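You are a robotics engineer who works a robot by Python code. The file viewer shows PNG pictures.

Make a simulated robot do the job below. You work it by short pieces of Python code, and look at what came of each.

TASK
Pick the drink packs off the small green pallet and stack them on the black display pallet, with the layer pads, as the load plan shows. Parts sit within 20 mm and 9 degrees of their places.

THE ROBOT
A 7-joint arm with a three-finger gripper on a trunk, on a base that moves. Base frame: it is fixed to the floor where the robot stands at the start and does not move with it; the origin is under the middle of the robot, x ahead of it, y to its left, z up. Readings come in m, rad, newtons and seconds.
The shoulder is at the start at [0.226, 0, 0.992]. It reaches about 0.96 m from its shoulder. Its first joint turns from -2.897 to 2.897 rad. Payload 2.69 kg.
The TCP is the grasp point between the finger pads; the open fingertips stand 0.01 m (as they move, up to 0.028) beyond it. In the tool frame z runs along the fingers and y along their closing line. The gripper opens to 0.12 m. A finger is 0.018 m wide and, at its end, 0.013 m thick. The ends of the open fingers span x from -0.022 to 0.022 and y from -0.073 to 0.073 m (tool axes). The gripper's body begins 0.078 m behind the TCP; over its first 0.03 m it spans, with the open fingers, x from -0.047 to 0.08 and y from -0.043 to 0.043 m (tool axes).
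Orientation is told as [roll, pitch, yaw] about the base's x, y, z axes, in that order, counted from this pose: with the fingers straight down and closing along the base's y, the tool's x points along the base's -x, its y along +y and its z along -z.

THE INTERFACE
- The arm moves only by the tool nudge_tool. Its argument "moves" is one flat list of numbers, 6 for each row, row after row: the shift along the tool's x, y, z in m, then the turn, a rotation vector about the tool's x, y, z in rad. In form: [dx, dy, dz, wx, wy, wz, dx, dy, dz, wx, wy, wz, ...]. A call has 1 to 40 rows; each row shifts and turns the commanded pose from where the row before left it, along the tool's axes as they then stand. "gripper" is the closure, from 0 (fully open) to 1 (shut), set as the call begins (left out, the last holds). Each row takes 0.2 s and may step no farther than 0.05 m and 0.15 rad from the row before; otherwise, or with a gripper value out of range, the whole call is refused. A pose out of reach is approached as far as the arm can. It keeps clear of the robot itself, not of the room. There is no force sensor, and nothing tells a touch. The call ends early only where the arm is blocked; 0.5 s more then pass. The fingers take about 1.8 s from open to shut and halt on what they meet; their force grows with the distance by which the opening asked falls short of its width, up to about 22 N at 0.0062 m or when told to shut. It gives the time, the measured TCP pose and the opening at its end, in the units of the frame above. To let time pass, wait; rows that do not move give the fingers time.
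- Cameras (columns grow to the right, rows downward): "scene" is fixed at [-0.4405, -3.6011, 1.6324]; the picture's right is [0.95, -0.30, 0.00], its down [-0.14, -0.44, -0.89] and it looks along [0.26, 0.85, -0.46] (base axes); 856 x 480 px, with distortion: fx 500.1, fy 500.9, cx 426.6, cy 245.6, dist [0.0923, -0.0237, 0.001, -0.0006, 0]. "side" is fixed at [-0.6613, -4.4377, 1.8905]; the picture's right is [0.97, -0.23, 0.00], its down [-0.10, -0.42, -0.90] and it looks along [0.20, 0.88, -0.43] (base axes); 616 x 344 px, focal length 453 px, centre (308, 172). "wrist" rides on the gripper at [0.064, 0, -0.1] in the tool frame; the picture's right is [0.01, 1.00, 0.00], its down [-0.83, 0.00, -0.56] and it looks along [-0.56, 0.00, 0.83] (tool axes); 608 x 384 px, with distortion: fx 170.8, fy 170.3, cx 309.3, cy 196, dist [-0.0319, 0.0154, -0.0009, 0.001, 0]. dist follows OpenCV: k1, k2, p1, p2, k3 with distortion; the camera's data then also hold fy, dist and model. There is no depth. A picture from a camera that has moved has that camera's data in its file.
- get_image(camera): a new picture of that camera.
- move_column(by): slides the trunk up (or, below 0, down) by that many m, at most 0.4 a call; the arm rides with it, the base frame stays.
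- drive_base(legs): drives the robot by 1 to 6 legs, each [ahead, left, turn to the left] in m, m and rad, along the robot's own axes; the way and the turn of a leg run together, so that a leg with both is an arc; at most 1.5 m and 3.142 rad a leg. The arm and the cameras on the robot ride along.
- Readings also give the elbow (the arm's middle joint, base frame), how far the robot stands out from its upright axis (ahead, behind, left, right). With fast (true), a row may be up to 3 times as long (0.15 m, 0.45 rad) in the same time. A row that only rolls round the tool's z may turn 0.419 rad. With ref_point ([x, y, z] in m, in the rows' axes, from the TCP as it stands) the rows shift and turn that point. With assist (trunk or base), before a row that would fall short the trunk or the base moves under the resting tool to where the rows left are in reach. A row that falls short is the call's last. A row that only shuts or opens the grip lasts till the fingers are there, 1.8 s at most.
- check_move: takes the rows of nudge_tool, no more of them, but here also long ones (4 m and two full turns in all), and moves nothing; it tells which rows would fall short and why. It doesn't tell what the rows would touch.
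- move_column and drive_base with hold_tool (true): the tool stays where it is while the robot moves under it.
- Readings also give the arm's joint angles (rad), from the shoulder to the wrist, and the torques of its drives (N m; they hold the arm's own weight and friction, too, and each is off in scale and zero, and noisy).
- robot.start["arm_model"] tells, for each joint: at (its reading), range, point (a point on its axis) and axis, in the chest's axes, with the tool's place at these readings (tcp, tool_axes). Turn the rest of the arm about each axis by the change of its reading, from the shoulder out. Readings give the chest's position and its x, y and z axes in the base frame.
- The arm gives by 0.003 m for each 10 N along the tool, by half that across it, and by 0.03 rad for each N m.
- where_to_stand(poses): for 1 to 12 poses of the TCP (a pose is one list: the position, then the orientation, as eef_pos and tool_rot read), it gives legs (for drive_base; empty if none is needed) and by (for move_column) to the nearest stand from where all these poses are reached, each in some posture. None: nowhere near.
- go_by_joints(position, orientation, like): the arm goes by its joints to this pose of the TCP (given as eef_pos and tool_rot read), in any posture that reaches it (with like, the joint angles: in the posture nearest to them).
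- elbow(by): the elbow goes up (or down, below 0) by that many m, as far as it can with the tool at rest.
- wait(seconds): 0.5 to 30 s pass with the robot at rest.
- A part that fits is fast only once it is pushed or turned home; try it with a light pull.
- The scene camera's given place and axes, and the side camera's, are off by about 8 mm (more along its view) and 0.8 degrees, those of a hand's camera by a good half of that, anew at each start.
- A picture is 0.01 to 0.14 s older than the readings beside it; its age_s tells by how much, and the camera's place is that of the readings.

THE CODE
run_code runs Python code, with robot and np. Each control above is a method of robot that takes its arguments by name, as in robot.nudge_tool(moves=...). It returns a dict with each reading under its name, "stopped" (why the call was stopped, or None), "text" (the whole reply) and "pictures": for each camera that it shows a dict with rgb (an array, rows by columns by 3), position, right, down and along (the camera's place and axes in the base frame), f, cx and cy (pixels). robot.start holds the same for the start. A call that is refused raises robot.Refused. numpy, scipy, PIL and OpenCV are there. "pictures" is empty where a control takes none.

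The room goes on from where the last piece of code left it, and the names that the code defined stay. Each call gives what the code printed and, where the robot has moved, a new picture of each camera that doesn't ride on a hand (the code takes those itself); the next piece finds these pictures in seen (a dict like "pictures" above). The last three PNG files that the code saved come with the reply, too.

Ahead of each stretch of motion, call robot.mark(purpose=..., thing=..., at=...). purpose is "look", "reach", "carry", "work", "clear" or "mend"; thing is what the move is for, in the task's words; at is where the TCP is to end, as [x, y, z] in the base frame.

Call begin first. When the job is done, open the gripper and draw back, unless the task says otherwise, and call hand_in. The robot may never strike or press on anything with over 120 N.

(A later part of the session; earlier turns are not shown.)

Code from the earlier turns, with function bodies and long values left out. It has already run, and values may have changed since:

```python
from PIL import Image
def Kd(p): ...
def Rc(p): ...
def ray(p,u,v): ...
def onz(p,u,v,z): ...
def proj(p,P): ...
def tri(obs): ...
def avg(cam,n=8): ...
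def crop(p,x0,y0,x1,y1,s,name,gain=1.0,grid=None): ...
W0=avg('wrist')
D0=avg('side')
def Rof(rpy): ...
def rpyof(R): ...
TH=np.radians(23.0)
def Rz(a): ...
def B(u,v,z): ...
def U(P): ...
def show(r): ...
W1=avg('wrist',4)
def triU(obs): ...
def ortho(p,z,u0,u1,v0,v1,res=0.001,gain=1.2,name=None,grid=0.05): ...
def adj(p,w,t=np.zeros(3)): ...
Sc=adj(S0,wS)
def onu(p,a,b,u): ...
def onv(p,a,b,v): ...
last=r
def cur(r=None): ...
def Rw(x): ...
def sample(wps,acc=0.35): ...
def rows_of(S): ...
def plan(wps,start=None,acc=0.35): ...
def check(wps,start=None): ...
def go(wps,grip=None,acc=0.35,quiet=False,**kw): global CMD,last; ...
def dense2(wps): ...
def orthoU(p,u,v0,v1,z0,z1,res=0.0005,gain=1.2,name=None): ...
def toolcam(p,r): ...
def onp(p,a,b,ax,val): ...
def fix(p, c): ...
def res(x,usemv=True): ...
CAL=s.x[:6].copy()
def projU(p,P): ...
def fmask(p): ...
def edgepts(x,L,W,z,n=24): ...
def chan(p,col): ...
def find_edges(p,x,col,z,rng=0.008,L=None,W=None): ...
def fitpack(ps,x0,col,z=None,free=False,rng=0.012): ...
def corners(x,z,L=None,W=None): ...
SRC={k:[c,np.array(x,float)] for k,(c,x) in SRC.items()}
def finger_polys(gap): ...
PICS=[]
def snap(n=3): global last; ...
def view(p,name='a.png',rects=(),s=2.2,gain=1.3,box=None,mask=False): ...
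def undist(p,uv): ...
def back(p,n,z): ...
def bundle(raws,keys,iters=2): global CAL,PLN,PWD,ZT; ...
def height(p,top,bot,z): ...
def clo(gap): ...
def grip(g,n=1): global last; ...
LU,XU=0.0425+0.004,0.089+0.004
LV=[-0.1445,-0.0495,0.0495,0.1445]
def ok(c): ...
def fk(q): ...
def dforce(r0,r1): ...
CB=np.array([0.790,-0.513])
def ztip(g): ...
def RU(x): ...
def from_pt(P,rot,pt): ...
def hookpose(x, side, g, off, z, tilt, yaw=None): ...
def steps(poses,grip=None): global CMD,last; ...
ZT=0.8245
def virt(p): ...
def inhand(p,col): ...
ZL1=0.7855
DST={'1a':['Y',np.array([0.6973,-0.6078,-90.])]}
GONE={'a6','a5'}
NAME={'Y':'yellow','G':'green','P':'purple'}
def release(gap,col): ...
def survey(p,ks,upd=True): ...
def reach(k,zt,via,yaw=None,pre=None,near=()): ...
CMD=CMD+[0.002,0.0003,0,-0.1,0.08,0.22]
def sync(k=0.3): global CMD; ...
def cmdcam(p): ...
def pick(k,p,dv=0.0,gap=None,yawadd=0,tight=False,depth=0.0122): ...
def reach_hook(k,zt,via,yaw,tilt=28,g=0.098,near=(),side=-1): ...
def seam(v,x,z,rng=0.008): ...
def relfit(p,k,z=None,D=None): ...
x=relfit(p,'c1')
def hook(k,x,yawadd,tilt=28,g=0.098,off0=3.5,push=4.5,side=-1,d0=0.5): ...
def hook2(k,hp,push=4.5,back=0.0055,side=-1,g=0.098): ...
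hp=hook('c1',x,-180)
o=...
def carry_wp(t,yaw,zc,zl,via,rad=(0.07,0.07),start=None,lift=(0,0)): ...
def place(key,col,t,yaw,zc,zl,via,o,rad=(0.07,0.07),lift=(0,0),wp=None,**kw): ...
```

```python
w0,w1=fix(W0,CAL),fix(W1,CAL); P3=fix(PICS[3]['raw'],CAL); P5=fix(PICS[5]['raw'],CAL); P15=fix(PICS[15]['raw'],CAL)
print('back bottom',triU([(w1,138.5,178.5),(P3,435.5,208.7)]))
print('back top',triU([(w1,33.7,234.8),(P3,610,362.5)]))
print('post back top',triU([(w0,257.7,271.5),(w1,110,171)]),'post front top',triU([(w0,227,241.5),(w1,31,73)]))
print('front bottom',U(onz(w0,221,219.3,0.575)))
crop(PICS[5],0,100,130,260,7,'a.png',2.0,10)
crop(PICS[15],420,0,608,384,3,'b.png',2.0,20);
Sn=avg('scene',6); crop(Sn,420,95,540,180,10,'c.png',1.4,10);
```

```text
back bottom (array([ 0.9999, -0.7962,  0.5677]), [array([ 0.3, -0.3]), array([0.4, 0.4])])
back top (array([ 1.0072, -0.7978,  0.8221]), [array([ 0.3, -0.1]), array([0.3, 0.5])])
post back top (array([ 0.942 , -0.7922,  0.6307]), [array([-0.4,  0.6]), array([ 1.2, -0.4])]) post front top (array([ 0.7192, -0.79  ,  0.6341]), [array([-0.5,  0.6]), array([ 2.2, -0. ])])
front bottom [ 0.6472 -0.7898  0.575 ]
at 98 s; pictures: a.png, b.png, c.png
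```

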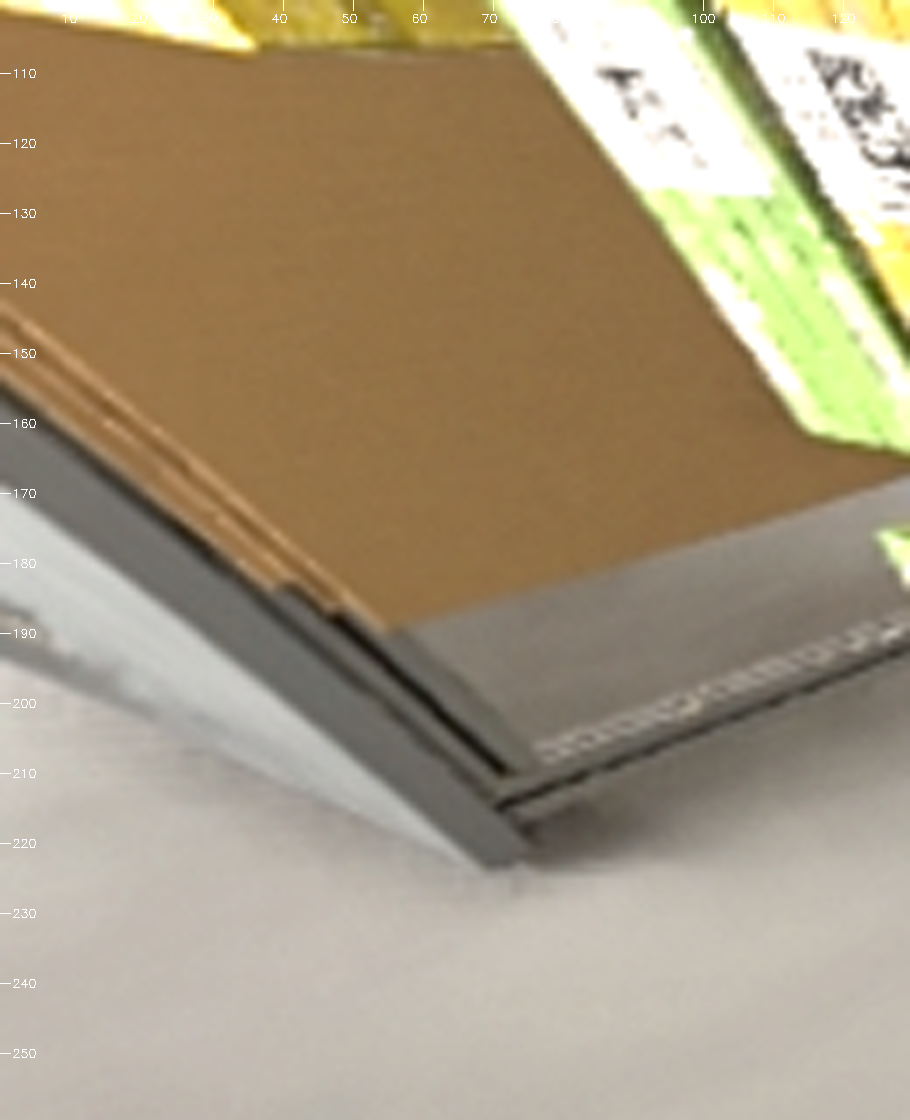

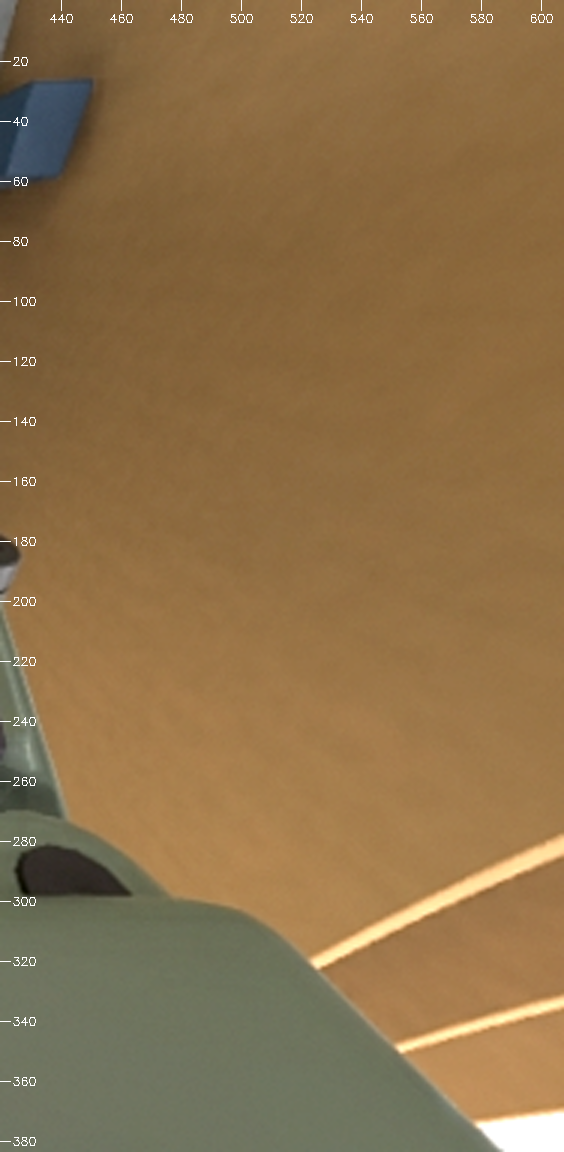

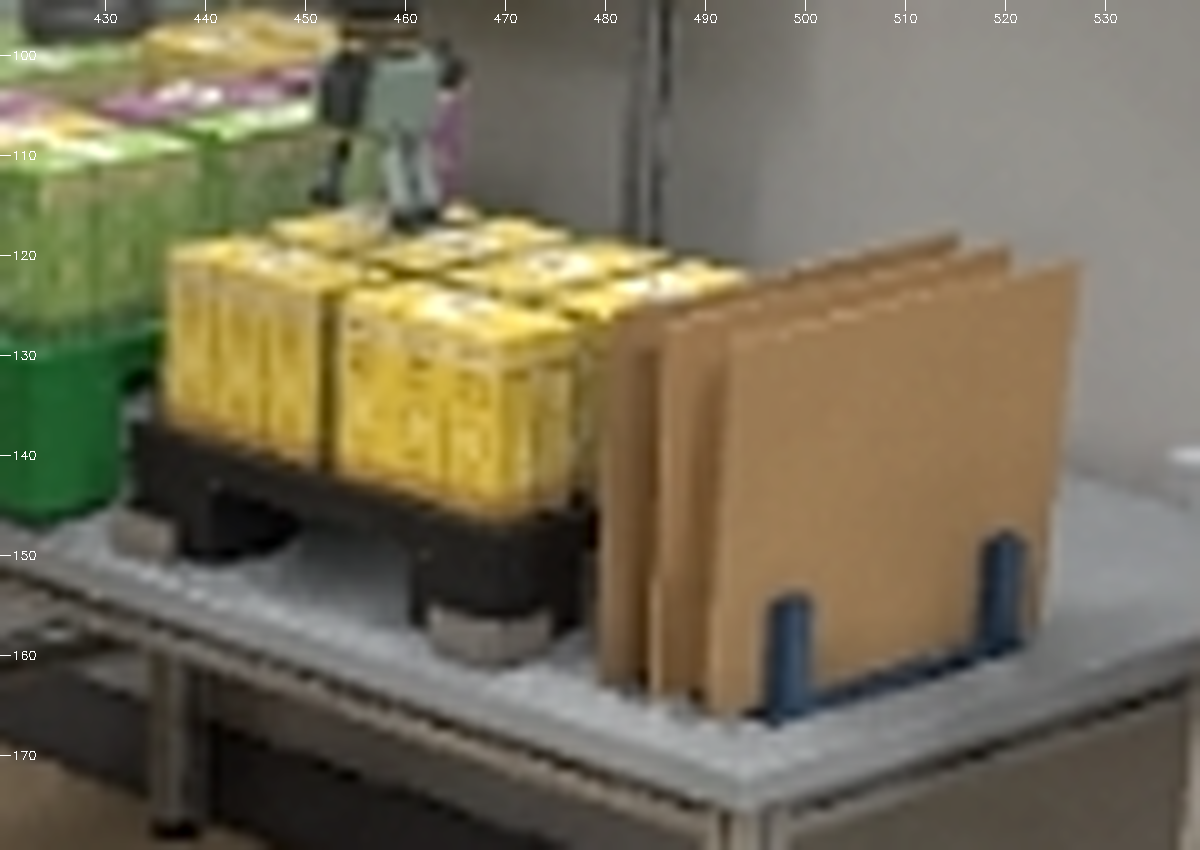

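```python
print('other table',triU([(Sc,537,141),(D0,411,92)]),onu(Sc,537,141,0.61),onz(Sc,535,258,0)@Rz(TH))
PADL,PADH=0.352,0.257
def pad_corners(x,depth=0.033):
    R=RU(x); z0=0.028-depth
    return np.array([x[:3]+R@[a*PADL/2,0,z0+b*PADH] for a,b in((1,0),(1,1),(-1,1),(-1,0))])
def pad_wp(g,ztop,fin):
    # g: grasp pose, ztop: top of the stack, fin: TCP pose over the place
    zs=max(ztop,0.825); u,v=g[:2]
    return [([u,v,g[2]+0.13,0,0,g[5]],(0.04,0.04),0.7),
            ([u-0.02,v+0.035,zs+0.19,10,0,-178],0.05,0.9),
            ([u-0.06,v+0.14,zs+0.22,40,0,-165],0.07,0.9),
            ([0.71,-0.57,zs+0.15,72,0,-125],0.06,0.9),
            ([fin[0],fin[1],ztop+0.075,90,0,-90],0.04,0.9),
            ([fin[0],fin[1],ztop+0.03,90,0,-90],0,0.6)]
def vcheck(poses,shift,dz=0):
    S=np.array([CMD]+[np.array(x_,float)-[shift[0],shift[1],dz,0,0,0] for x_ in poses])
    c=robot.check_move(moves=rows_of(S)); print(len(poses),c['text'][:500]); return c
g0=np.array([0.827,-0.798,0.818,0,0,-180.]); fin=np.array([0.667,-0.513,0.787,90,0,-90])
Sp=plan(pad_wp(g0,0.7855,fin),start=g0)
for s_ in Sp[::2]: 
    C=pad_corners(s_); print(s_.round(2),'far edge',C[1].round(2),C[2].round(2),'wrist',(s_[:3]-0.235*RU(s_)[:,2]).round(2))
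for base in[(-0.036,-0.62),(0.0,-0.62),(0.0,-0.68),(-0.036,-0.55)]:
    sh=np.array(base)-[0.2667,-0.0876]
    up=CMD+[sh[0],sh[1],0.13,0,0,0]
    vcheck([up,g0+[0,0,0.07,0,0,0]]+list(Sp[::2])+[fin,fin+[-0.045,0,0,0,0,0]],sh)
```

```text
other table (array([ 0.2753, -1.5641,  0.948 ]), [array([ 0. , -1.6]), array([-0. ,  1.1])]) [ 0.61   -1.3121  0.8288] [ 0.7151 -1.3111  0.    ]
[   0.83   -0.8     0.82    0.      0.   -180.  ] far edge [ 1.   -0.8   0.57] [ 0.65 -0.8   0.57] wrist [ 0.83 -0.8   1.05]
[   0.83   -0.8     0.85    0.      0.   -180.  ] far edge [ 1.  -0.8  0.6] [ 0.65 -0.8   0.6 ] wrist [ 0.83 -0.8   1.08]
[   0.83   -0.8     0.91    0.03    0.   -179.99] far edge [ 1.   -0.8   0.66] [ 0.65 -0.8   0.66] wrist [ 0.83 -0.8   1.15]
[   0.82   -0.78    0.98    5.41    0.   -178.91] far edge [ 0.99 -0.8   0.73] [ 0.64 -0.81  0.73] wrist [ 0.82 -0.76  1.22]
[   0.8    -0.73    1.02   18.61    0.   -174.23] far edge [ 0.98 -0.8   0.78] [ 0.63 -0.83  0.78] wrist [ 0.79 -0.66  1.25]
[   0.78   -0.69    1.03   31.31    0.   -167.96] far edge [ 0.98 -0.78  0.82] [ 0.63 -0.85  0.82] wrist [ 0.75 -0.57  1.23]
[   0.76   -0.65    1.03   42.59    0.   -159.38] far edge [ 0.99 -0.75  0.84] [ 0.66 -0.87  0.84] wrist [ 0.71 -0.5   1.2 ]
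[   0.74   -0.62    1.02   52.49    0.   -149.22] far edge [ 1.   -0.71  0.86] [ 0.7  -0.89  0.86] wrist [ 0.65 -0.46  1.16]
[   0.73   -0.6     1.     61.36    0.   -138.16] far edge [ 1.01 -0.65  0.88] [ 0.75 -0.88  0.88] wrist [ 0.59 -0.45  1.11]
[   0.71   -0.58    0.97   69.66    0.   -126.65] far edge [ 1.01 -0.58  0.88] [ 0.8  -0.86  0.88] wrist [ 0.54 -0.44  1.05]
[   0.7    -0.55    0.94   77.19    0.   -114.63] far edge [ 0.99 -0.5   0.88] [ 0.85 -0.82  0.88] wrist [ 0.49 -0.46  0.99]
[   0.68   -0.53    0.9    83.79    0.   -102.07] far edge [ 0.96 -0.41  0.87] [ 0.89 -0.76  0.87] wrist [ 0.45 -0.48  0.93]
[  0.67  -0.51   0.85  89.41   0.   -91.15] far edge [ 0.92 -0.34  0.84] [ 0.92 -0.7   0.84] wrist [ 0.43 -0.51  0.85]
[  0.67  -0.51   0.82  90.     0.   -90.  ] far edge [ 0.92 -0.34  0.82] [ 0.92 -0.69  0.82] wrist [ 0.43 -0.51  0.82]
18 would fall short: row 15, 16, 17, 18 (row 15: joint 2, 5 at its end (1 is at the shoulder); short by 0.028 m and 0.122 rad; another posture of the arm reaches the last pose; with assist the robot looks for a place from which the rows are in reach)
18 would fall short: row 15, 16, 17, 18 (row 15: joint 2, 4, 5 at its end (1 is at the shoulder); short by 0.018 m and 0.087 rad; the last pose is in reach with the trunk moved by -0.4 m; with assist the robot looks for a place from which the rows are in reach)
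18 would fall short: row 17, 18 (row 17: joint 3, 5, 6 at its end (1 is at the shoulder); short by 0.03 m and 0.0 rad; the last pose is in reach with the trunk moved by -0.05 m; with assist the robot looks for a place from which the rows are in reach)
18 would fall short: row 14, 15, 16, 17, 18 (row 14: joint 2, 4, 5 at its end (1 is at the shoulder); short by 0.006 m and 0.035 rad; the last pose is in reach with the trunk moved by -0.4 m; with assist the robot looks for a place from which the rows are in reach)
at 98 s; pictures: scene, side
```

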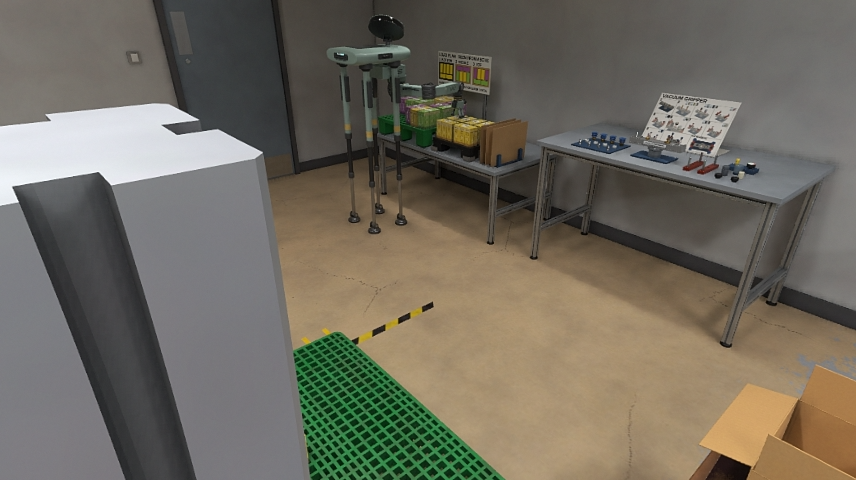

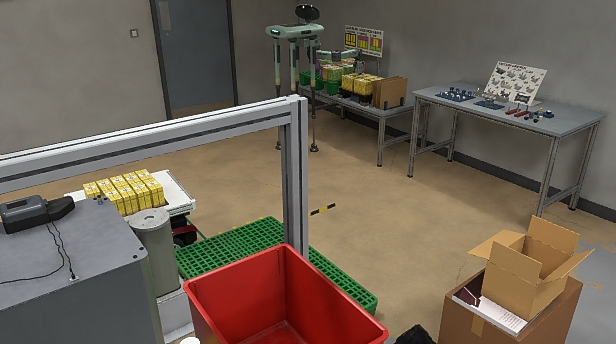

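```python
for base,dz in[((-0.03,-0.72),0),((-0.02,-0.78),0),((-0.05,-0.80),0),((-0.02,-0.72),-0.08),((-0.02,-0.78),-0.08),((0.0,-0.72),-0.12)]:
    sh=np.array(base)-[0.2667,-0.0876]
    up=CMD+[sh[0],sh[1],0.13,0,0,0]; print(base,dz)
    vcheck([up,g0+[0,0,0.07,0,0,0]]+list(Sp[::2])+[fin,fin+[-0.045,0,0,0,0,0]],sh,dz)
```

```text
(-0.03, -0.72) 0
18 would fall short: row 18 (row 18: joint 3, 6 at its end (1 is at the shoulder); short by 0.024 m and 0.0 rad; another posture of the arm reaches the last pose; with assist the robot looks for a place from which the rows are in reach)
(-0.02, -0.78) 0
18 would fall short: row 18 (row 18: joint 3, 6 at its end (1 is at the shoulder); short by 0.007 m and 0.0 rad; another posture of the arm reaches the last pose; with assist the robot looks for a place from which the rows are in reach)
(-0.05, -0.8) 0
18 every row is in reach
(-0.02, -0.72) -0.08
18 would fall short: row 7, 8, 9, 10, 11, 12 (row 7: joint 2, 6 at its end (1 is at the shoulder); short by 0.008 m and 0.035 rad; another posture of the arm reaches the last pose; with assist the robot looks for a place from which the rows are in reach)
(-0.02, -0.78) -0.08
18 would fall short: row 7, 8, 9, 10, 11, 12, 13 (row 7: joint 2, 6 at its end (1 is at the shoulder); short by 0.014 m and 0.052 rad; another posture of the arm reaches the last pose; with assist the robot looks for a place from which the rows are in reach)
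(0.0, -0.72) -0.12
18 would fall short: row 7, 8, 9, 10, 11, 12, 13, 18 (row 7: joint 2, 6 at its end (1 is at the shoulder); short by 0.049 m and 0.192 rad; another posture of the arm reaches the last pose; with assist the robot looks for a place from which the rows are in reach)
at 98 s; pictures: scene, side
```

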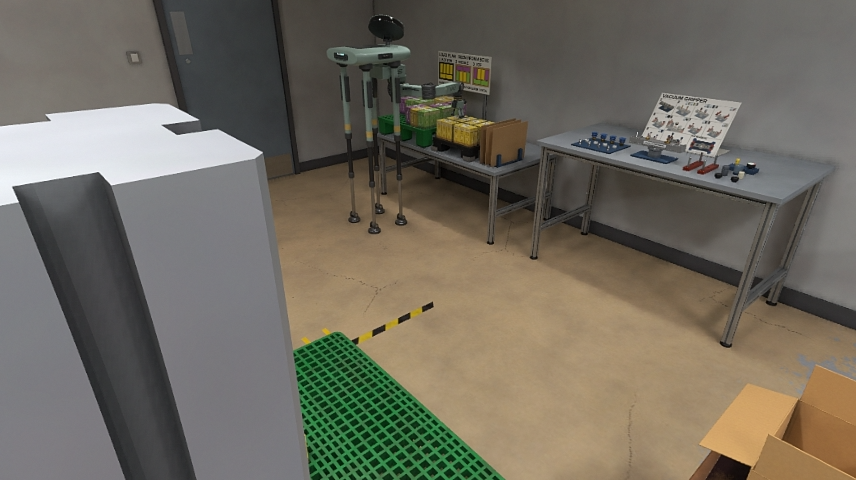

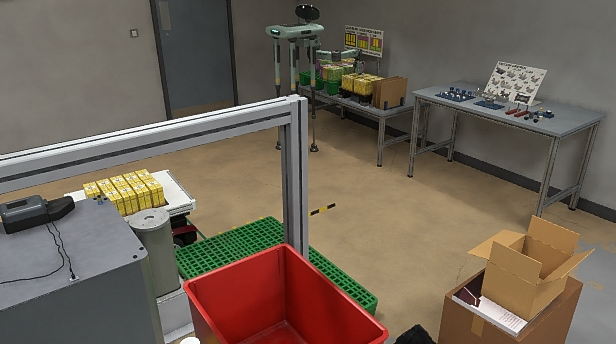

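```python
for base,dz in[((-0.065,-0.78),0),((-0.08,-0.78),0),((-0.095,-0.78),0),((-0.065,-0.75),0),((-0.08,-0.75),0),((-0.05,-0.77),0)]:
    sh=np.array(base)-[0.2667,-0.0876]
    up=CMD+[sh[0],sh[1],0.13,0,0,0]; print(base,dz)
    vcheck([up,g0+[0,0,0.07,0,0,0]]+list(Sp[::2])+[fin,fin+[-0.05,0,0,0,0,0]],sh,dz)
```

```text
(-0.065, -0.78) 0
18 every row is in reach
(-0.08, -0.78) 0
18 every row is in reach
(-0.095, -0.78) 0
18 every row is in reach
(-0.065, -0.75) 0
18 every row is in reach
(-0.08, -0.75) 0
18 every row is in reach
(-0.05, -0.77) 0
18 every row is in reach
at 98 s; pictures: scene, side
```

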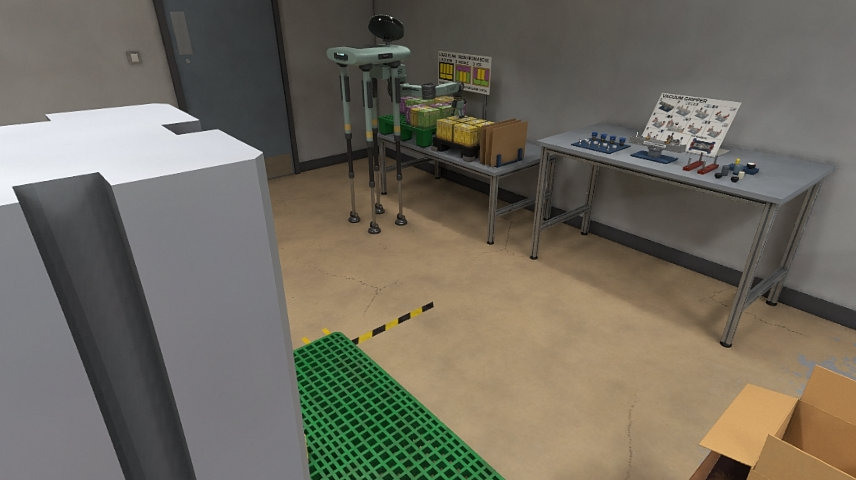

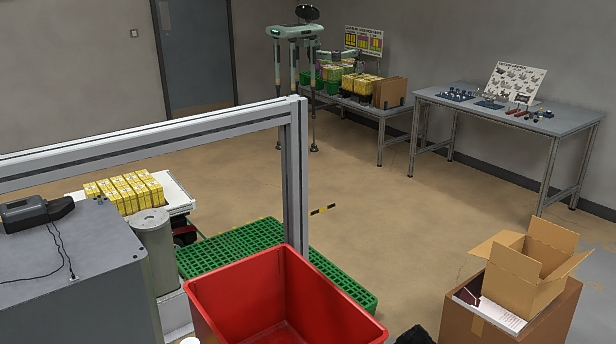

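```python
def drive_to(u,v,h=0.0,hold=False):
    global last,CMD
    b=last['robot x, y, heading']; p0=U([b[0],b[1],0])[:2]; h0=b[2]-TH; th=np.radians(h)-h0
    d=np.array([u,v])-p0; d=np.array([[np.cos(h0),np.sin(h0)],[-np.sin(h0),np.cos(h0)]])@d
    V=np.eye(2) if abs(th)<1e-6 else np.array([[np.sin(th),-(1-np.cos(th))],[1-np.cos(th),np.sin(th)]])/th
    a=np.linalg.solve(V,d); e0=cur()-CMD; c0=cur()
    last=robot.drive_base(legs=[[float(a[0]),float(a[1]),float(th)]],**({'hold_tool':True} if hold else {}))
    show(last); c1=cur(); new=c1.copy(); new[5]=CMD[5]+((c1[5]-CMD[5]+180)%360-180)
    new[3:5]=0.5*(CMD[3:5]+c1[3:5]); new[2]=0.5*(CMD[2]+c1[2]) if abs(CMD[2]-c1[2])<0.005 else c1[2]; CMD=new
    return last
release(0.0815,'Y')
go([([CMD[0],CMD[1],0.90,0,0,-180],(0.05,0.05),0.9),([0.90,-0.32,0.905,0,0,-180],0,0.9)])
p=snap(); view(p,rects=[corners(d[1],ZL1) for d in DST.values()])
for k in DST: print(k,DST[k][1],fitpack([p],DST[k][1],'Y',z=ZL1,free=True))
robot.mark(purpose='reach',thing='layer pad',at=B(0.827,-0.798,0.818).tolist())
drive_to(-0.072,-0.765,1.3)
```

```text
grip t 98.1 gap 0.0811 meas-cmd [ 0.1 -0.3 -1.3 -0.1 -0.2  0. ] None
t 100.0 uvz [ 0.8992 -0.3213  0.9028] rot [  -0.17   -0.29 -179.99] gap 0.0816 stopped None
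 q [1.487, 1.836, -1.393, 1.829, -1.264, 1.674, 0.398] elbow [ 0.5577 -0.4308  1.0887] base [ 0.2666 -0.0877] 1.29 chestz 0.9925
 tq [0.2, 15.88, 10.39, -1.67, -0.15, -0.08, 0.09]
 rows 8 meas-cmd mm/deg [-0.8 -1.3 -2.2 -0.2 -0.3  0. ]
1a [  0.6973  -0.6078 -90.    ] {'x': array([  0.7023,  -0.5989, -91.4315]), 'dims': array([0.1628, 0.0722]), 'n': array([8, 0, 8, 0]), 'rms': 0.12073180382341993}
1b [  0.6973  -0.4194 -90.    ] {'x': array([  0.7013,  -0.4166, -90.5655]), 'dims': array([0.163 , 0.0723]), 'n': array([12, 12,  0, 12]), 'rms': 0.14413752918396386}
1c [   0.8396   -0.6566 -179.6749] {'x': array([   0.8434,   -0.6553, -180.2123]), 'dims': array([0.1618, 0.0717]), 'n': array([16, 24, 12,  5]), 'rms': 0.284169798683445}
1d [   0.8368   -0.5631 -179.7283] {'x': array([   0.8396,   -0.5607, -180.3081]), 'dims': array([0.163 , 0.0715]), 'n': array([18, 12,  0, 12]), 'rms': 0.1921960648152935}
1e [   0.8372   -0.4638 -180.0948] {'x': array([   0.8399,   -0.4642, -180.0332]), 'dims': array([0.163 , 0.0717]), 'n': array([10,  4,  0, 12]), 'rms': 0.1282687960810915}
1f [   0.8377   -0.3685 -179.9082] {'x': array([   0.8413,   -0.3671, -180.4598]), 'dims': array([0.1616, 0.072 ]), 'n': array([ 7, 24, 12, 12]), 'rms': 0.12200454617409791}
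t 105.6 uvz [ 0.5545 -1.0002  0.903 ] rot [  -0.23   -0.23 -179.88] gap 0.0816 stopped None
 q [1.487, 1.836, -1.393, 1.831, -1.264, 1.672, 0.398] elbow [ 0.2133 -1.1086  1.0925] base [-0.0811 -0.7741] 0.95 chestz 0.993
 tq [0.31, 15.93, 10.71, -1.29, -0.09, -0.05, 0.08]
at 106 s; pictures: scene, side, a.png
```

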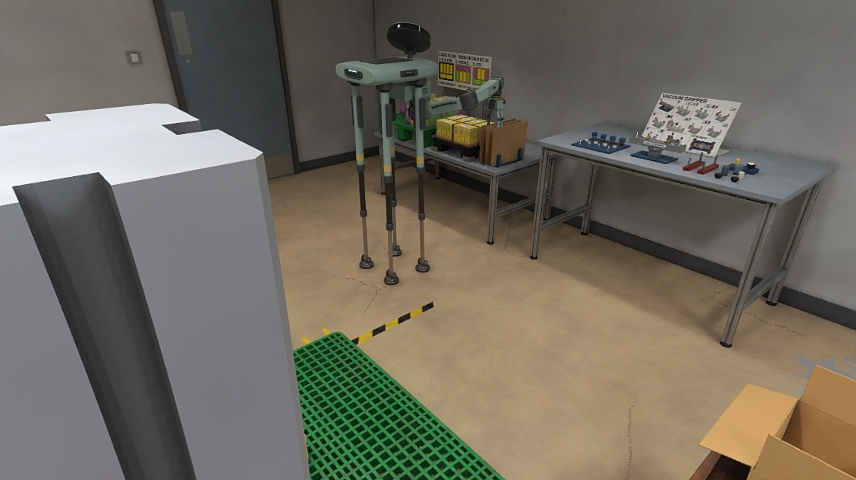

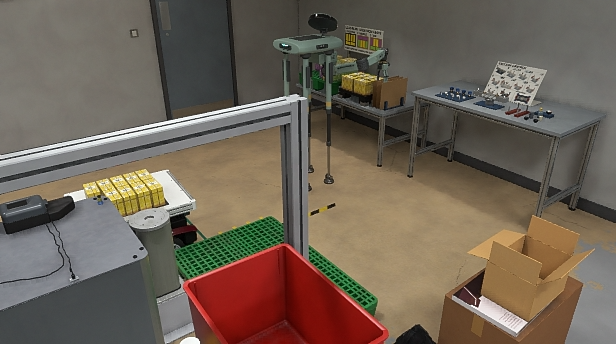

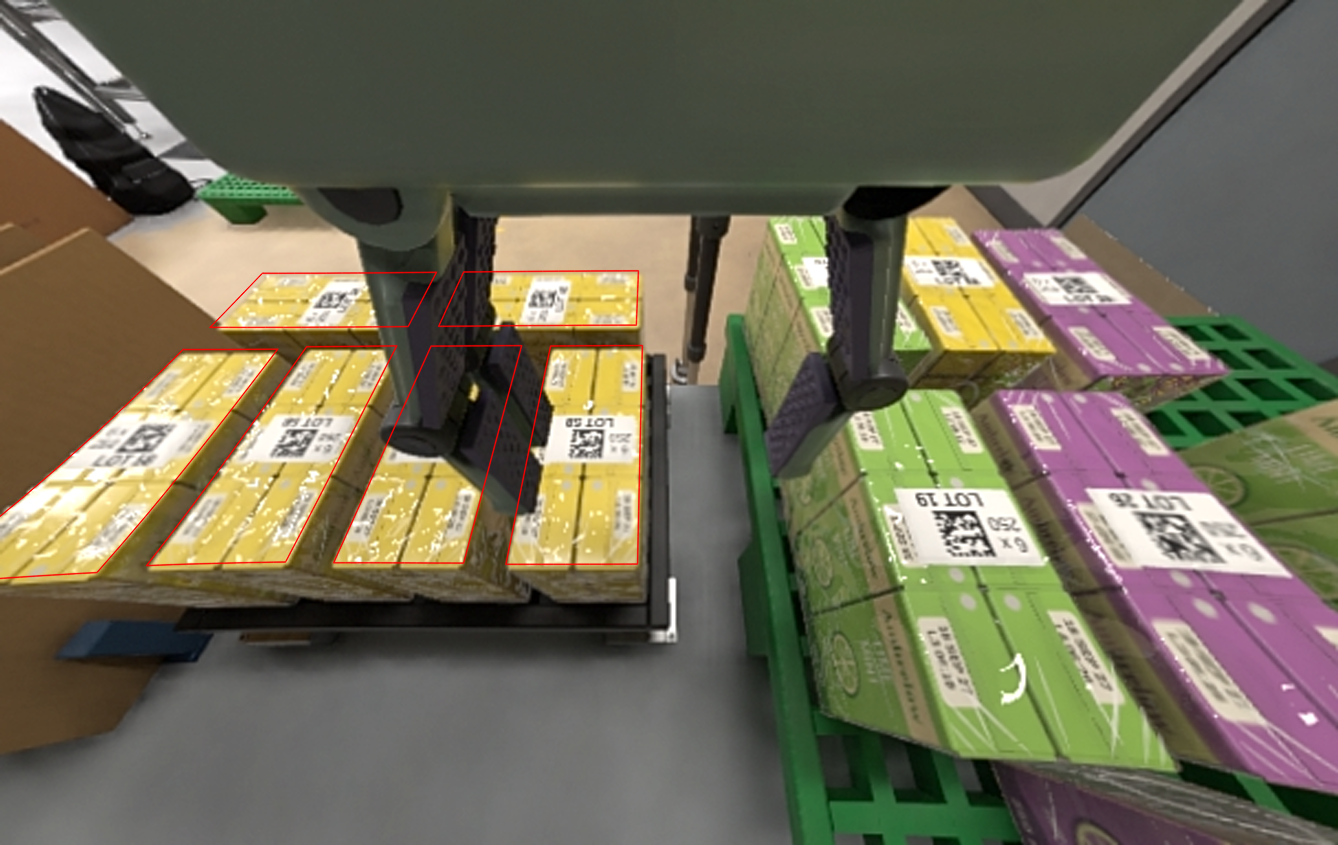

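```python
pL1=p
wp=[([0.827,-0.798,0.89,0,0,-180],0,1)]
if ok(check(wp)):
    go(wp,grip=clo(0.056)); p=snap()
    Cp=np.array([[0.652,-0.798,0.823],[1.004,-0.798,0.823],[1.004,-0.798,0.568],[0.652,-0.798,0.568]])
    view(p,rects=[Cp]+[corners(d[1],ZL1) for d in DST.values()],gain=1.6)
    for k in ('1a','1c','1d','1e'): print(k,DST[k][1],fitpack([p],DST[k][1],'Y',z=ZL1,free=True))
    ortho(p,0.823,0.62,0.95,-0.95,-0.72,0.0003,1.6,name='b.png',grid=0.02)
    crop(pL1,530,240,608,320,10,'c.png',2,10)
```

```text
10 rows: every row is in reach
t 108.7 uvz [ 0.8296 -0.798   0.888 ] rot [  -0.11   -0.29 -179.88] gap 0.0569 stopped None
 q [0.424, 1.796, -1.634, 0.71, -1.372, 1.702, 0.307] elbow [ 0.4804 -0.8769  1.069 ] base [-0.0811 -0.774 ] 0.95 chestz 0.9929
 tq [0.46, 24.66, 6.49, -0.77, -0.12, 0.02, 0.06]
 rows 10 meas-cmd mm/deg [ 2.6  0.  -2.  -0.1 -0.3  0.1]
1a [  0.6973  -0.6078 -90.    ] {'x': array([  0.6979,  -0.606 , -89.2794]), 'dims': array([0.163 , 0.0713]), 'n': array([12,  9,  0, 12]), 'rms': 0.06411931445012524}
1c [   0.8396   -0.6566 -179.6749] {'x': array([   0.8412,   -0.6584, -179.449 ]), 'dims': array([0.1623, 0.072 ]), 'n': array([20, 24,  4, 12]), 'rms': 0.0250374632233341}
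1d [   0.8368   -0.5631 -179.7283] {'x': array([   0.8374,   -0.5632, -179.5299]), 'dims': array([0.1627, 0.0722]), 'n': array([24, 21, 12,  9]), 'rms': 0.15957691442370692}
1e [   0.8372   -0.4638 -180.0948] {'x': array([   0.8373,   -0.4658, -179.2631]), 'dims': array([0.1629, 0.0729]), 'n': array([16, 10, 12,  0]), 'rms': 0.17797437922880427}
at 109 s; pictures: scene, side, a.png, b.png, c.png
```

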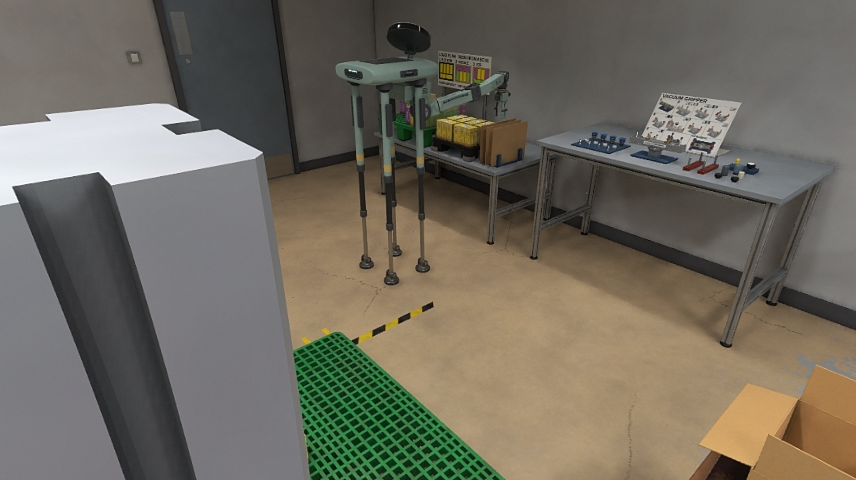

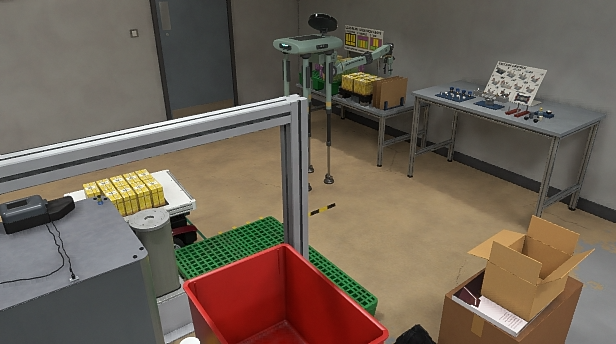

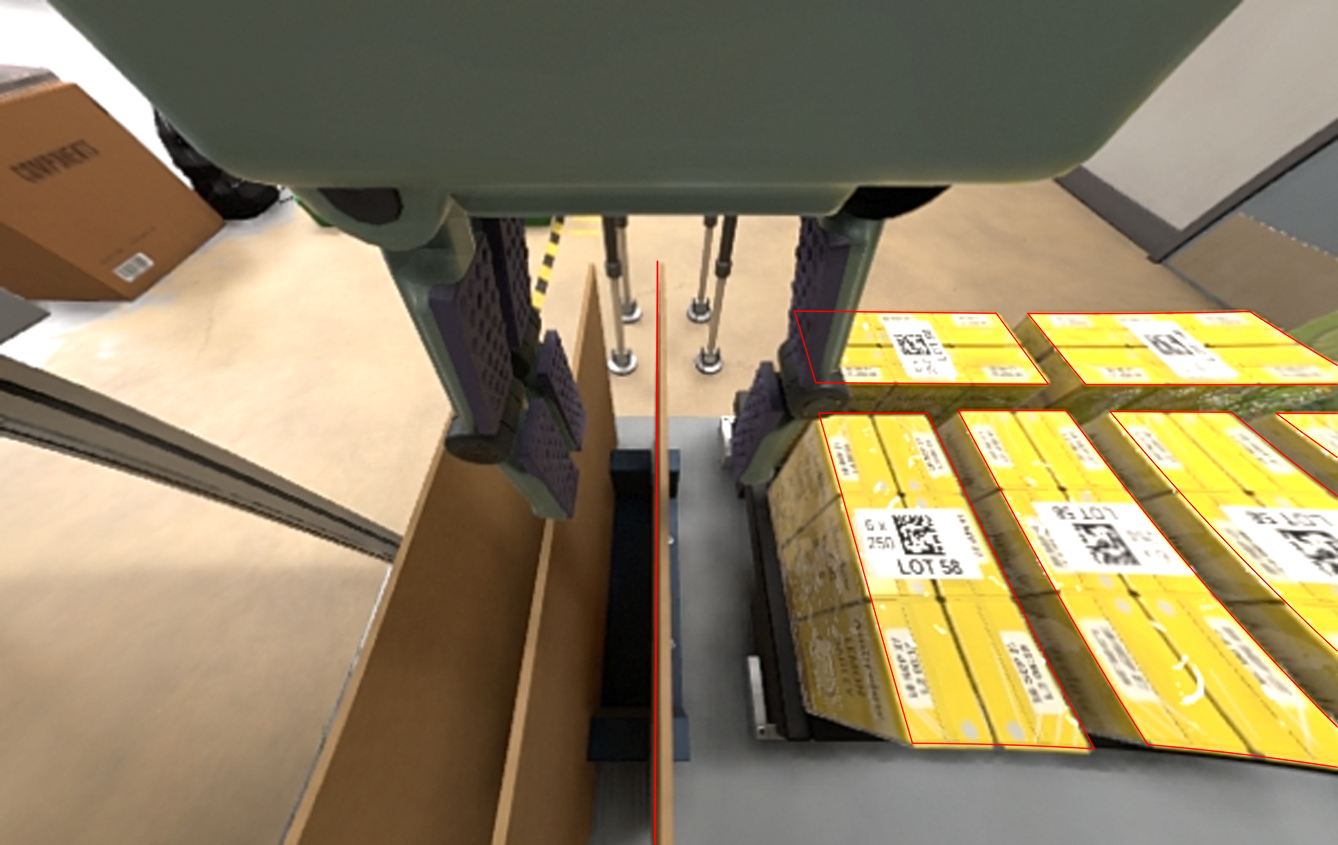

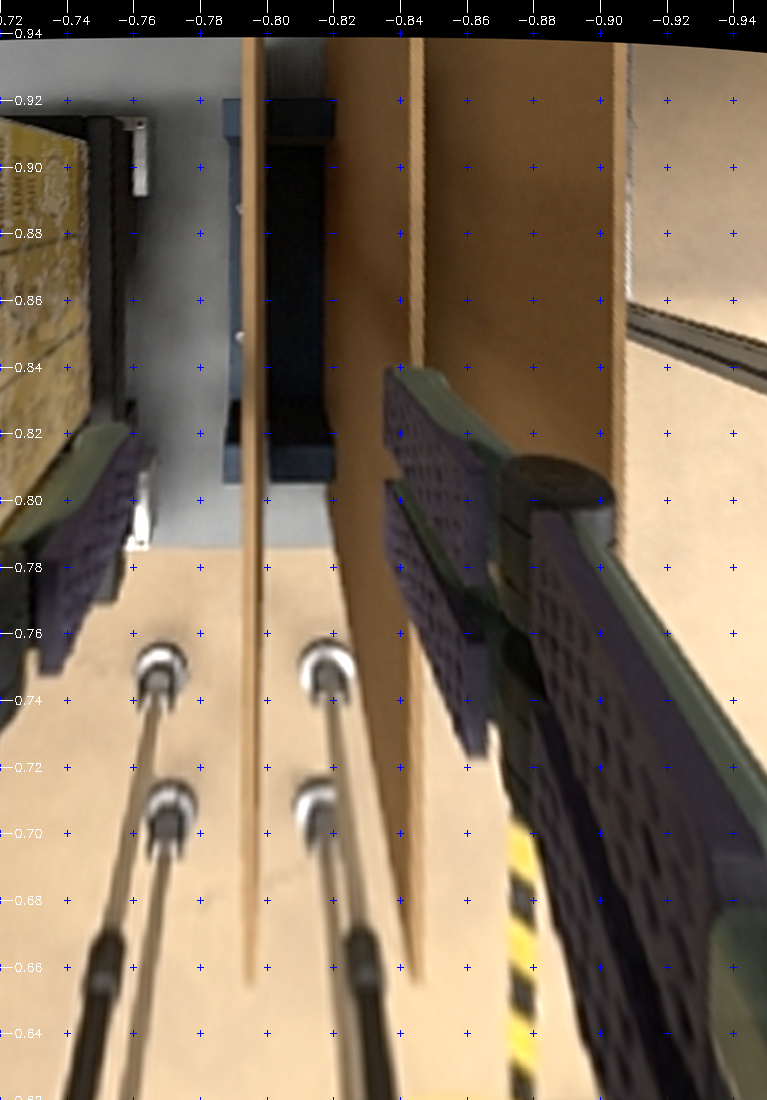

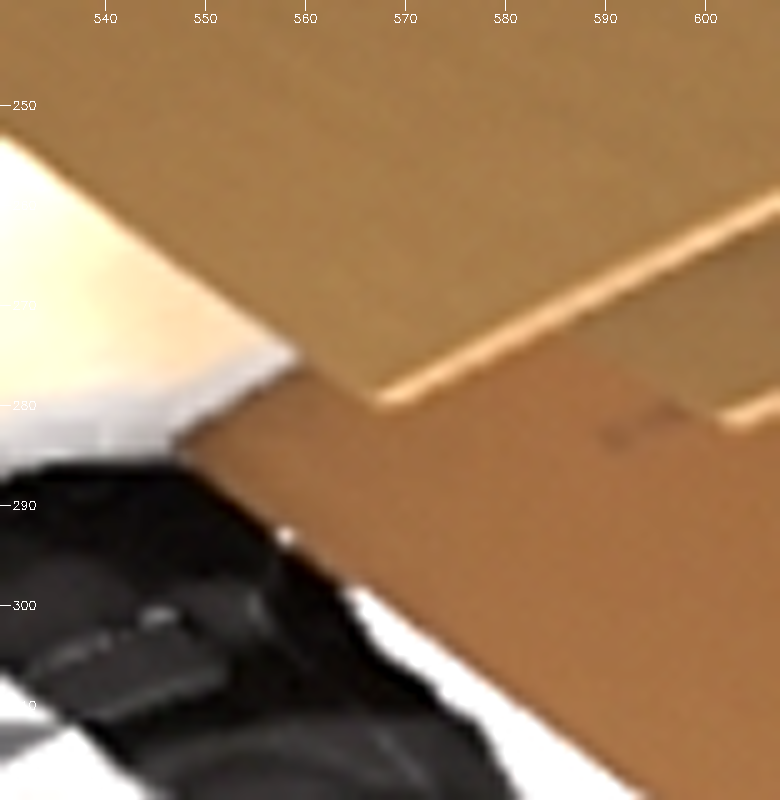

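```python
pp=p
print('front top 1',triU([(pL1,567.5,279.7),(pp,306.8,264.5)]))
print('front top 2',triU([(pL1,602,281.5),(pp,338.7,264)]))
print('back bottom',triU([(w1,138.5,178.5),(P3,435.5,208.7),(pL1,556.3,51.3)]))
print('back top',triU([(w1,33.7,234.8),(P3,610,362.5),(P5,54.5,189.7)]))
print('front bottom',onv(w0,221,219.3,-0.7945))
print('top edge',[onv(P15,a,b,-0.7948) for a,b in[(524,321),(606,281)]],[onv(pL1,a,b,-0.7948) for a,b in[(606,260)]])
print('bottom edge',[onv(P3,a,b,-0.7935) for a,b in[(435.5,208.7),(425,208.7)]],onv(w1,138.5,178.5,-0.7935),onv(pL1,556.3,51.3,-0.7935))
```

```text
front top 1 (array([ 0.6554, -0.7949,  0.8227]), [array([0.6, 1. ]), array([ 0.1, -1. ])])
front top 2 (array([ 0.6557, -0.8451,  0.8222]), [array([0.6, 0.8]), array([ 0. , -0.8])])
back bottom (array([ 1.0061, -0.8029,  0.5606]), [array([1. , 0.3]), array([-0.1,  0.9]), array([-0.9,  1.2])])
back top (array([ 1.0048, -0.7958,  0.8226]), [array([-0. , -0.7]), array([0.2, 0.4]), array([0.1, 0.4])])
front bottom [ 0.6498 -0.7945  0.5702]
top edge [array([ 0.7768, -0.7948,  0.8245]), array([ 0.8253, -0.7948,  0.8246])] [array([ 0.7186, -0.7948,  0.8221])]
bottom edge [array([ 0.9968, -0.7935,  0.5695]), array([ 0.9717, -0.7935,  0.5695])] [ 0.9989 -0.7935  0.5715] [ 1.0069 -0.7935  0.5693]
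at 109 s; pictures: none, as the robot has not moved
```

```python
CMD=CMD+[0.002,0,-0.001,0,0,0]
PADL,PADH=0.350,0.257
g0=np.array([0.830,-0.7948,0.818,0,0,-180.1])
robot.mark(purpose='reach',thing='layer pad',at=B(*g0[:3]).tolist())
go([(g0+[0,0,0.05,0,0,0],0.01,0.4),(g0,0,0.5)],grip=clo(0.024))
grip(1.0); zg=cur().copy(); print(zg)
p=snap(); view(p,gain=1.6)
fin=np.array([0.6675,-0.5135,0.7875,90,0,-90])
wp=pad_wp(CMD,0.7855,fin); c=check(wp+[(fin,0,0.3),(fin+[-0.05,0,0,0,0,0],0,0.5)])
```

```text
t 110.2 uvz [ 0.8289 -0.7949  0.8179] rot [  -0.11   -0.29 -179.88] gap 0.0246 stopped None
 q [0.464, 1.707, -1.665, 0.815, -1.403, 1.599, 0.361] elbow [ 0.4818 -0.8903  1.0407] base [-0.0811 -0.774 ] 0.95 chestz 0.9929
 tq [0.32, 25.06, 7.65, -0.45, -0.01, -0.07, 0.1]
 rows 5 meas-cmd mm/deg [-1.1 -0.1 -0.1 -0.1 -0.3  0.2]
 grip t 111.1 gap 0.0038 meas-cmd [-1.2 -0.5 -0.2  0.2 -0.1 -0.1] None
[   0.8288   -0.7953    0.8178    0.2292   -0.1146 -180.1623]
30 rows: every row is in reach
at 111 s; pictures: scene, side, a.png
```

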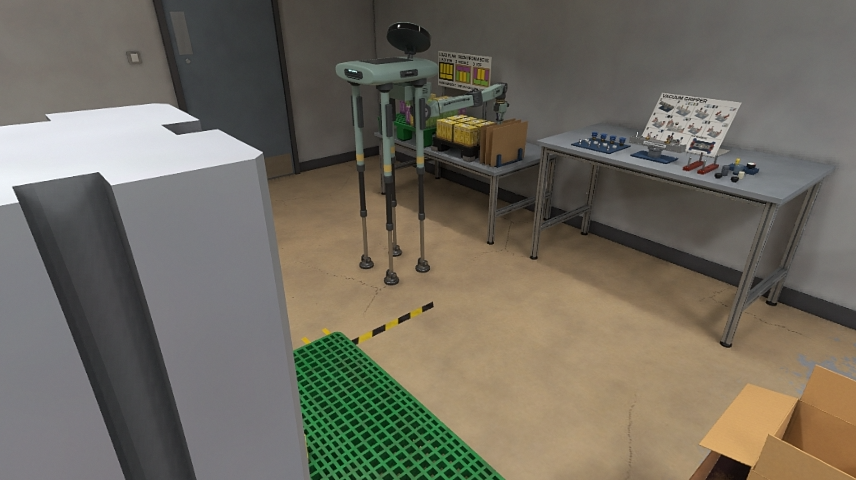

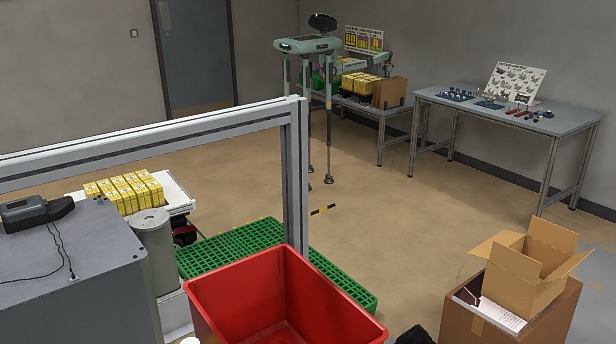

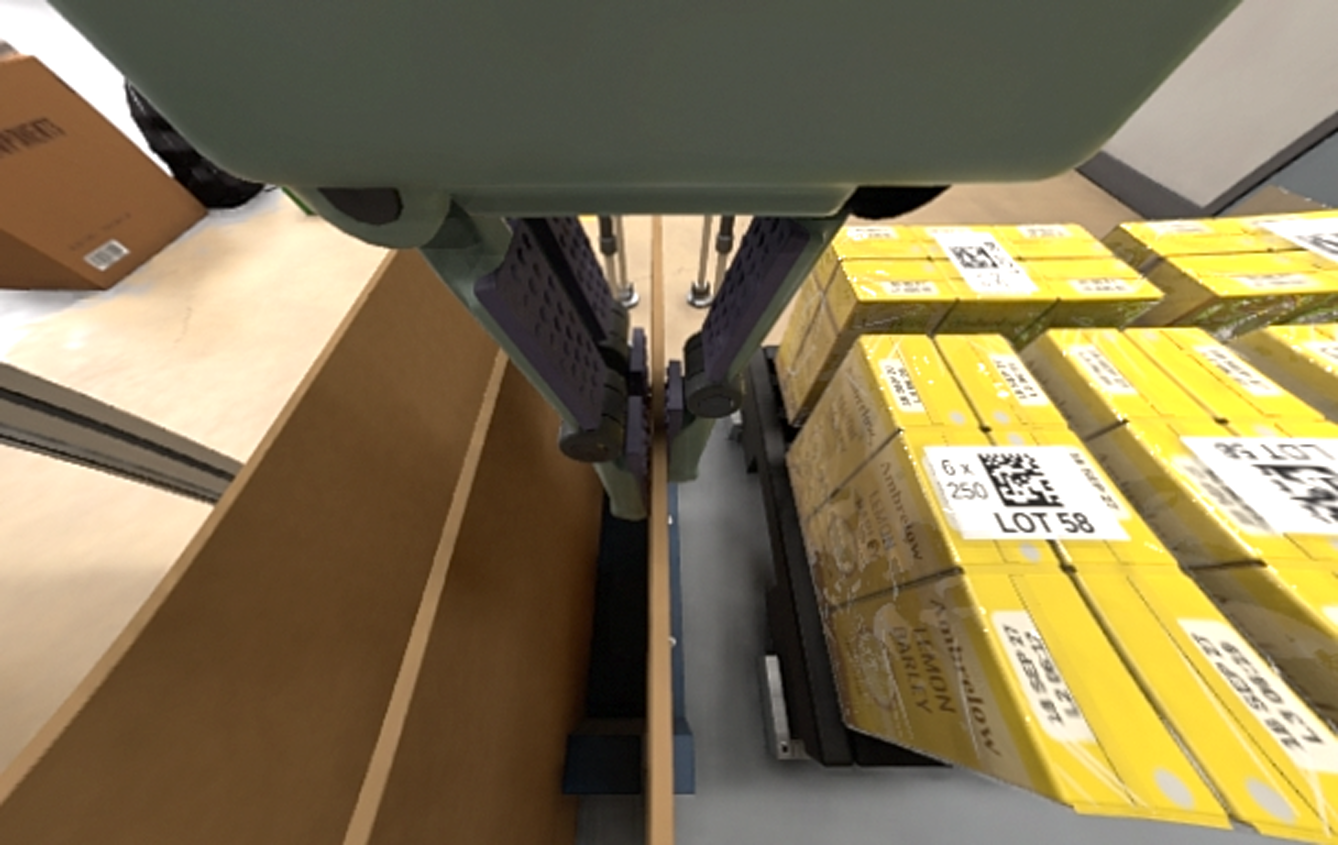

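```python
def boxdist(P,lo,hi): return np.linalg.norm(np.maximum(0,np.maximum(np.array(lo)-P,P-np.array(hi))),axis=-1)
def pad_clear(S,ztop,others):
    out=[]
    a,b=np.meshgrid(np.linspace(-1,1,15),np.linspace(0,1,10))
    for s_ in S:
        P=s_[:3]+np.stack([a.ravel()*PADL/2,0*a.ravel(),-0.005+b.ravel()*PADH],1)@RU(s_).T
        out.append([boxdist(P,[0.655,-0.70,0.6],[0.925,-0.328,ztop]).min()]+[boxdist(P,[0.655,v-0.002,0.56],[1.005,v+0.002,0.823]).min() for v in others])
    return np.array(out)
def pad_wp(g,ztop,fin):
    zs=max(ztop,0.80); u,v=g[:2]
    return [([u,v,g[2]+0.15,0,0,g[5]],(0.06,0.04),0.7),
            ([u-0.02,v+0.05,zs+0.245,12,0,-179],0.05,0.9),
            ([u-0.06,-0.63,zs+0.265,42,0,-167],0.07,0.9),
            ([0.71,-0.56,zs+0.19,73,0,-126],0.06,0.9),
            ([fin[0],fin[1],ztop+0.085,90,0,-90],0.04,0.9),
            ([fin[0],fin[1],ztop+0.035,90,0,-90],0,0.6)]
wp=pad_wp(CMD,0.7855,fin); S=plan(wp); print((pad_clear(S,0.7855,[-0.845,-0.906])*1000).round().T)
c=check(wp+[(fin,0,0.3),(fin+[-0.05,0,0,0,0,0],0,0.5)])
```

```text
[[ 94.  94.  94.  94.  94.  94.  92.  92.  94.  95.  97.  99. 101. 103. 105. 108. 111. 114. 117. 119. 118. 114. 107.  99.  88.  65.  43.  35.]
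 [ 48.  48.  48.  48.  48.  48.  47.  44.  38.  30.  24.  29.  39.  49.  58.  66.  72.  76.  80.  81.  82.  86.  95. 113. 136. 153. 155. 155.]
 [109. 109. 109. 109. 109. 109. 108. 105.  99.  91.  84.  77.  71.  70.  72.  75.  80.  85.  92. 100. 111. 125. 143. 167. 194. 213. 216. 216.]]
31 rows: every row is in reach
at 111 s; pictures: scene, side
```

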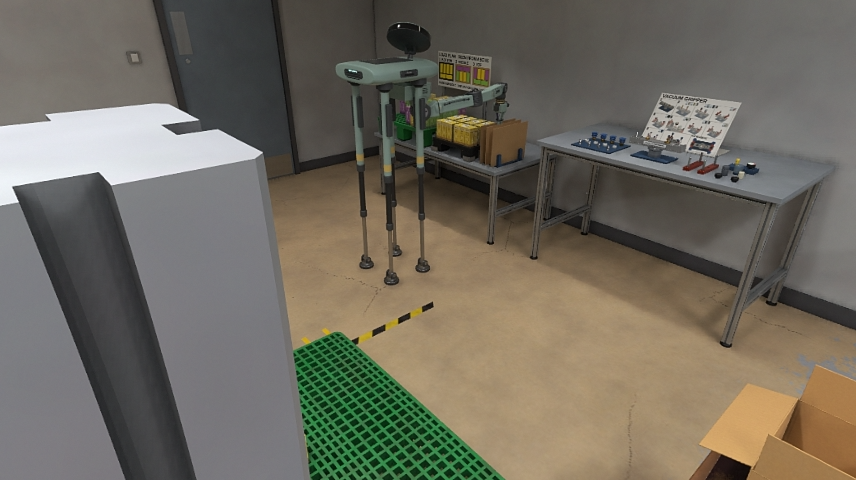

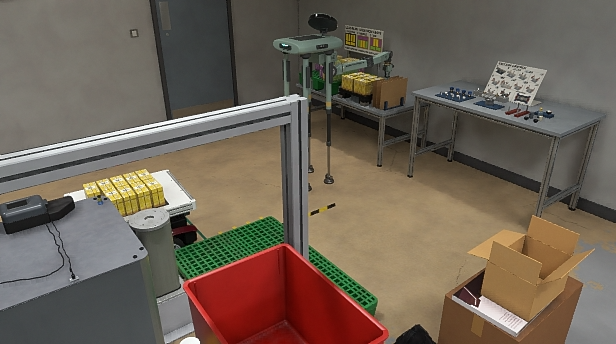

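```python
robot.mark(purpose='carry',thing='layer pad',at=B(*fin[:3]).tolist())
go(wp,acc=0.3)
p=snap()
def view90(p,name='a.png',rects=(),s=2.2,gain=1.4):
    view(p,name,rects,s,gain); im=np.array(Image.open(name)); Image.fromarray(np.ascontiguousarray(np.rot90(im,-1))).save(name)
view90(p,rects=[corners(d[1],ZL1) for d in DST.values()]+[pad_corners(cur())])
Sn=avg('scene',4); crop(Sn,400,85,540,180,9,'c.png',1.4,10);
```

```text
t 116.9 uvz [ 0.6645 -0.5147  0.8205] rot [ 89.9    0.11 -90.27] gap 0.0038 stopped None
 q [-0.007, 1.946, -2.393, 2.098, -2.857, 1.826, 0.927] elbow [ 0.4872 -0.736   1.1025] base [-0.0811 -0.774 ] 0.95 chestz 0.9925
 tq [1.15, 18.72, 7.11, -0.8, -0.86, 0.98, 0.03]
 rows 27 meas-cmd mm/deg [-3.  -1.2  0.  -0.1  0.1 -0.3]
at 117 s; pictures: scene, side, a.png, c.png
```

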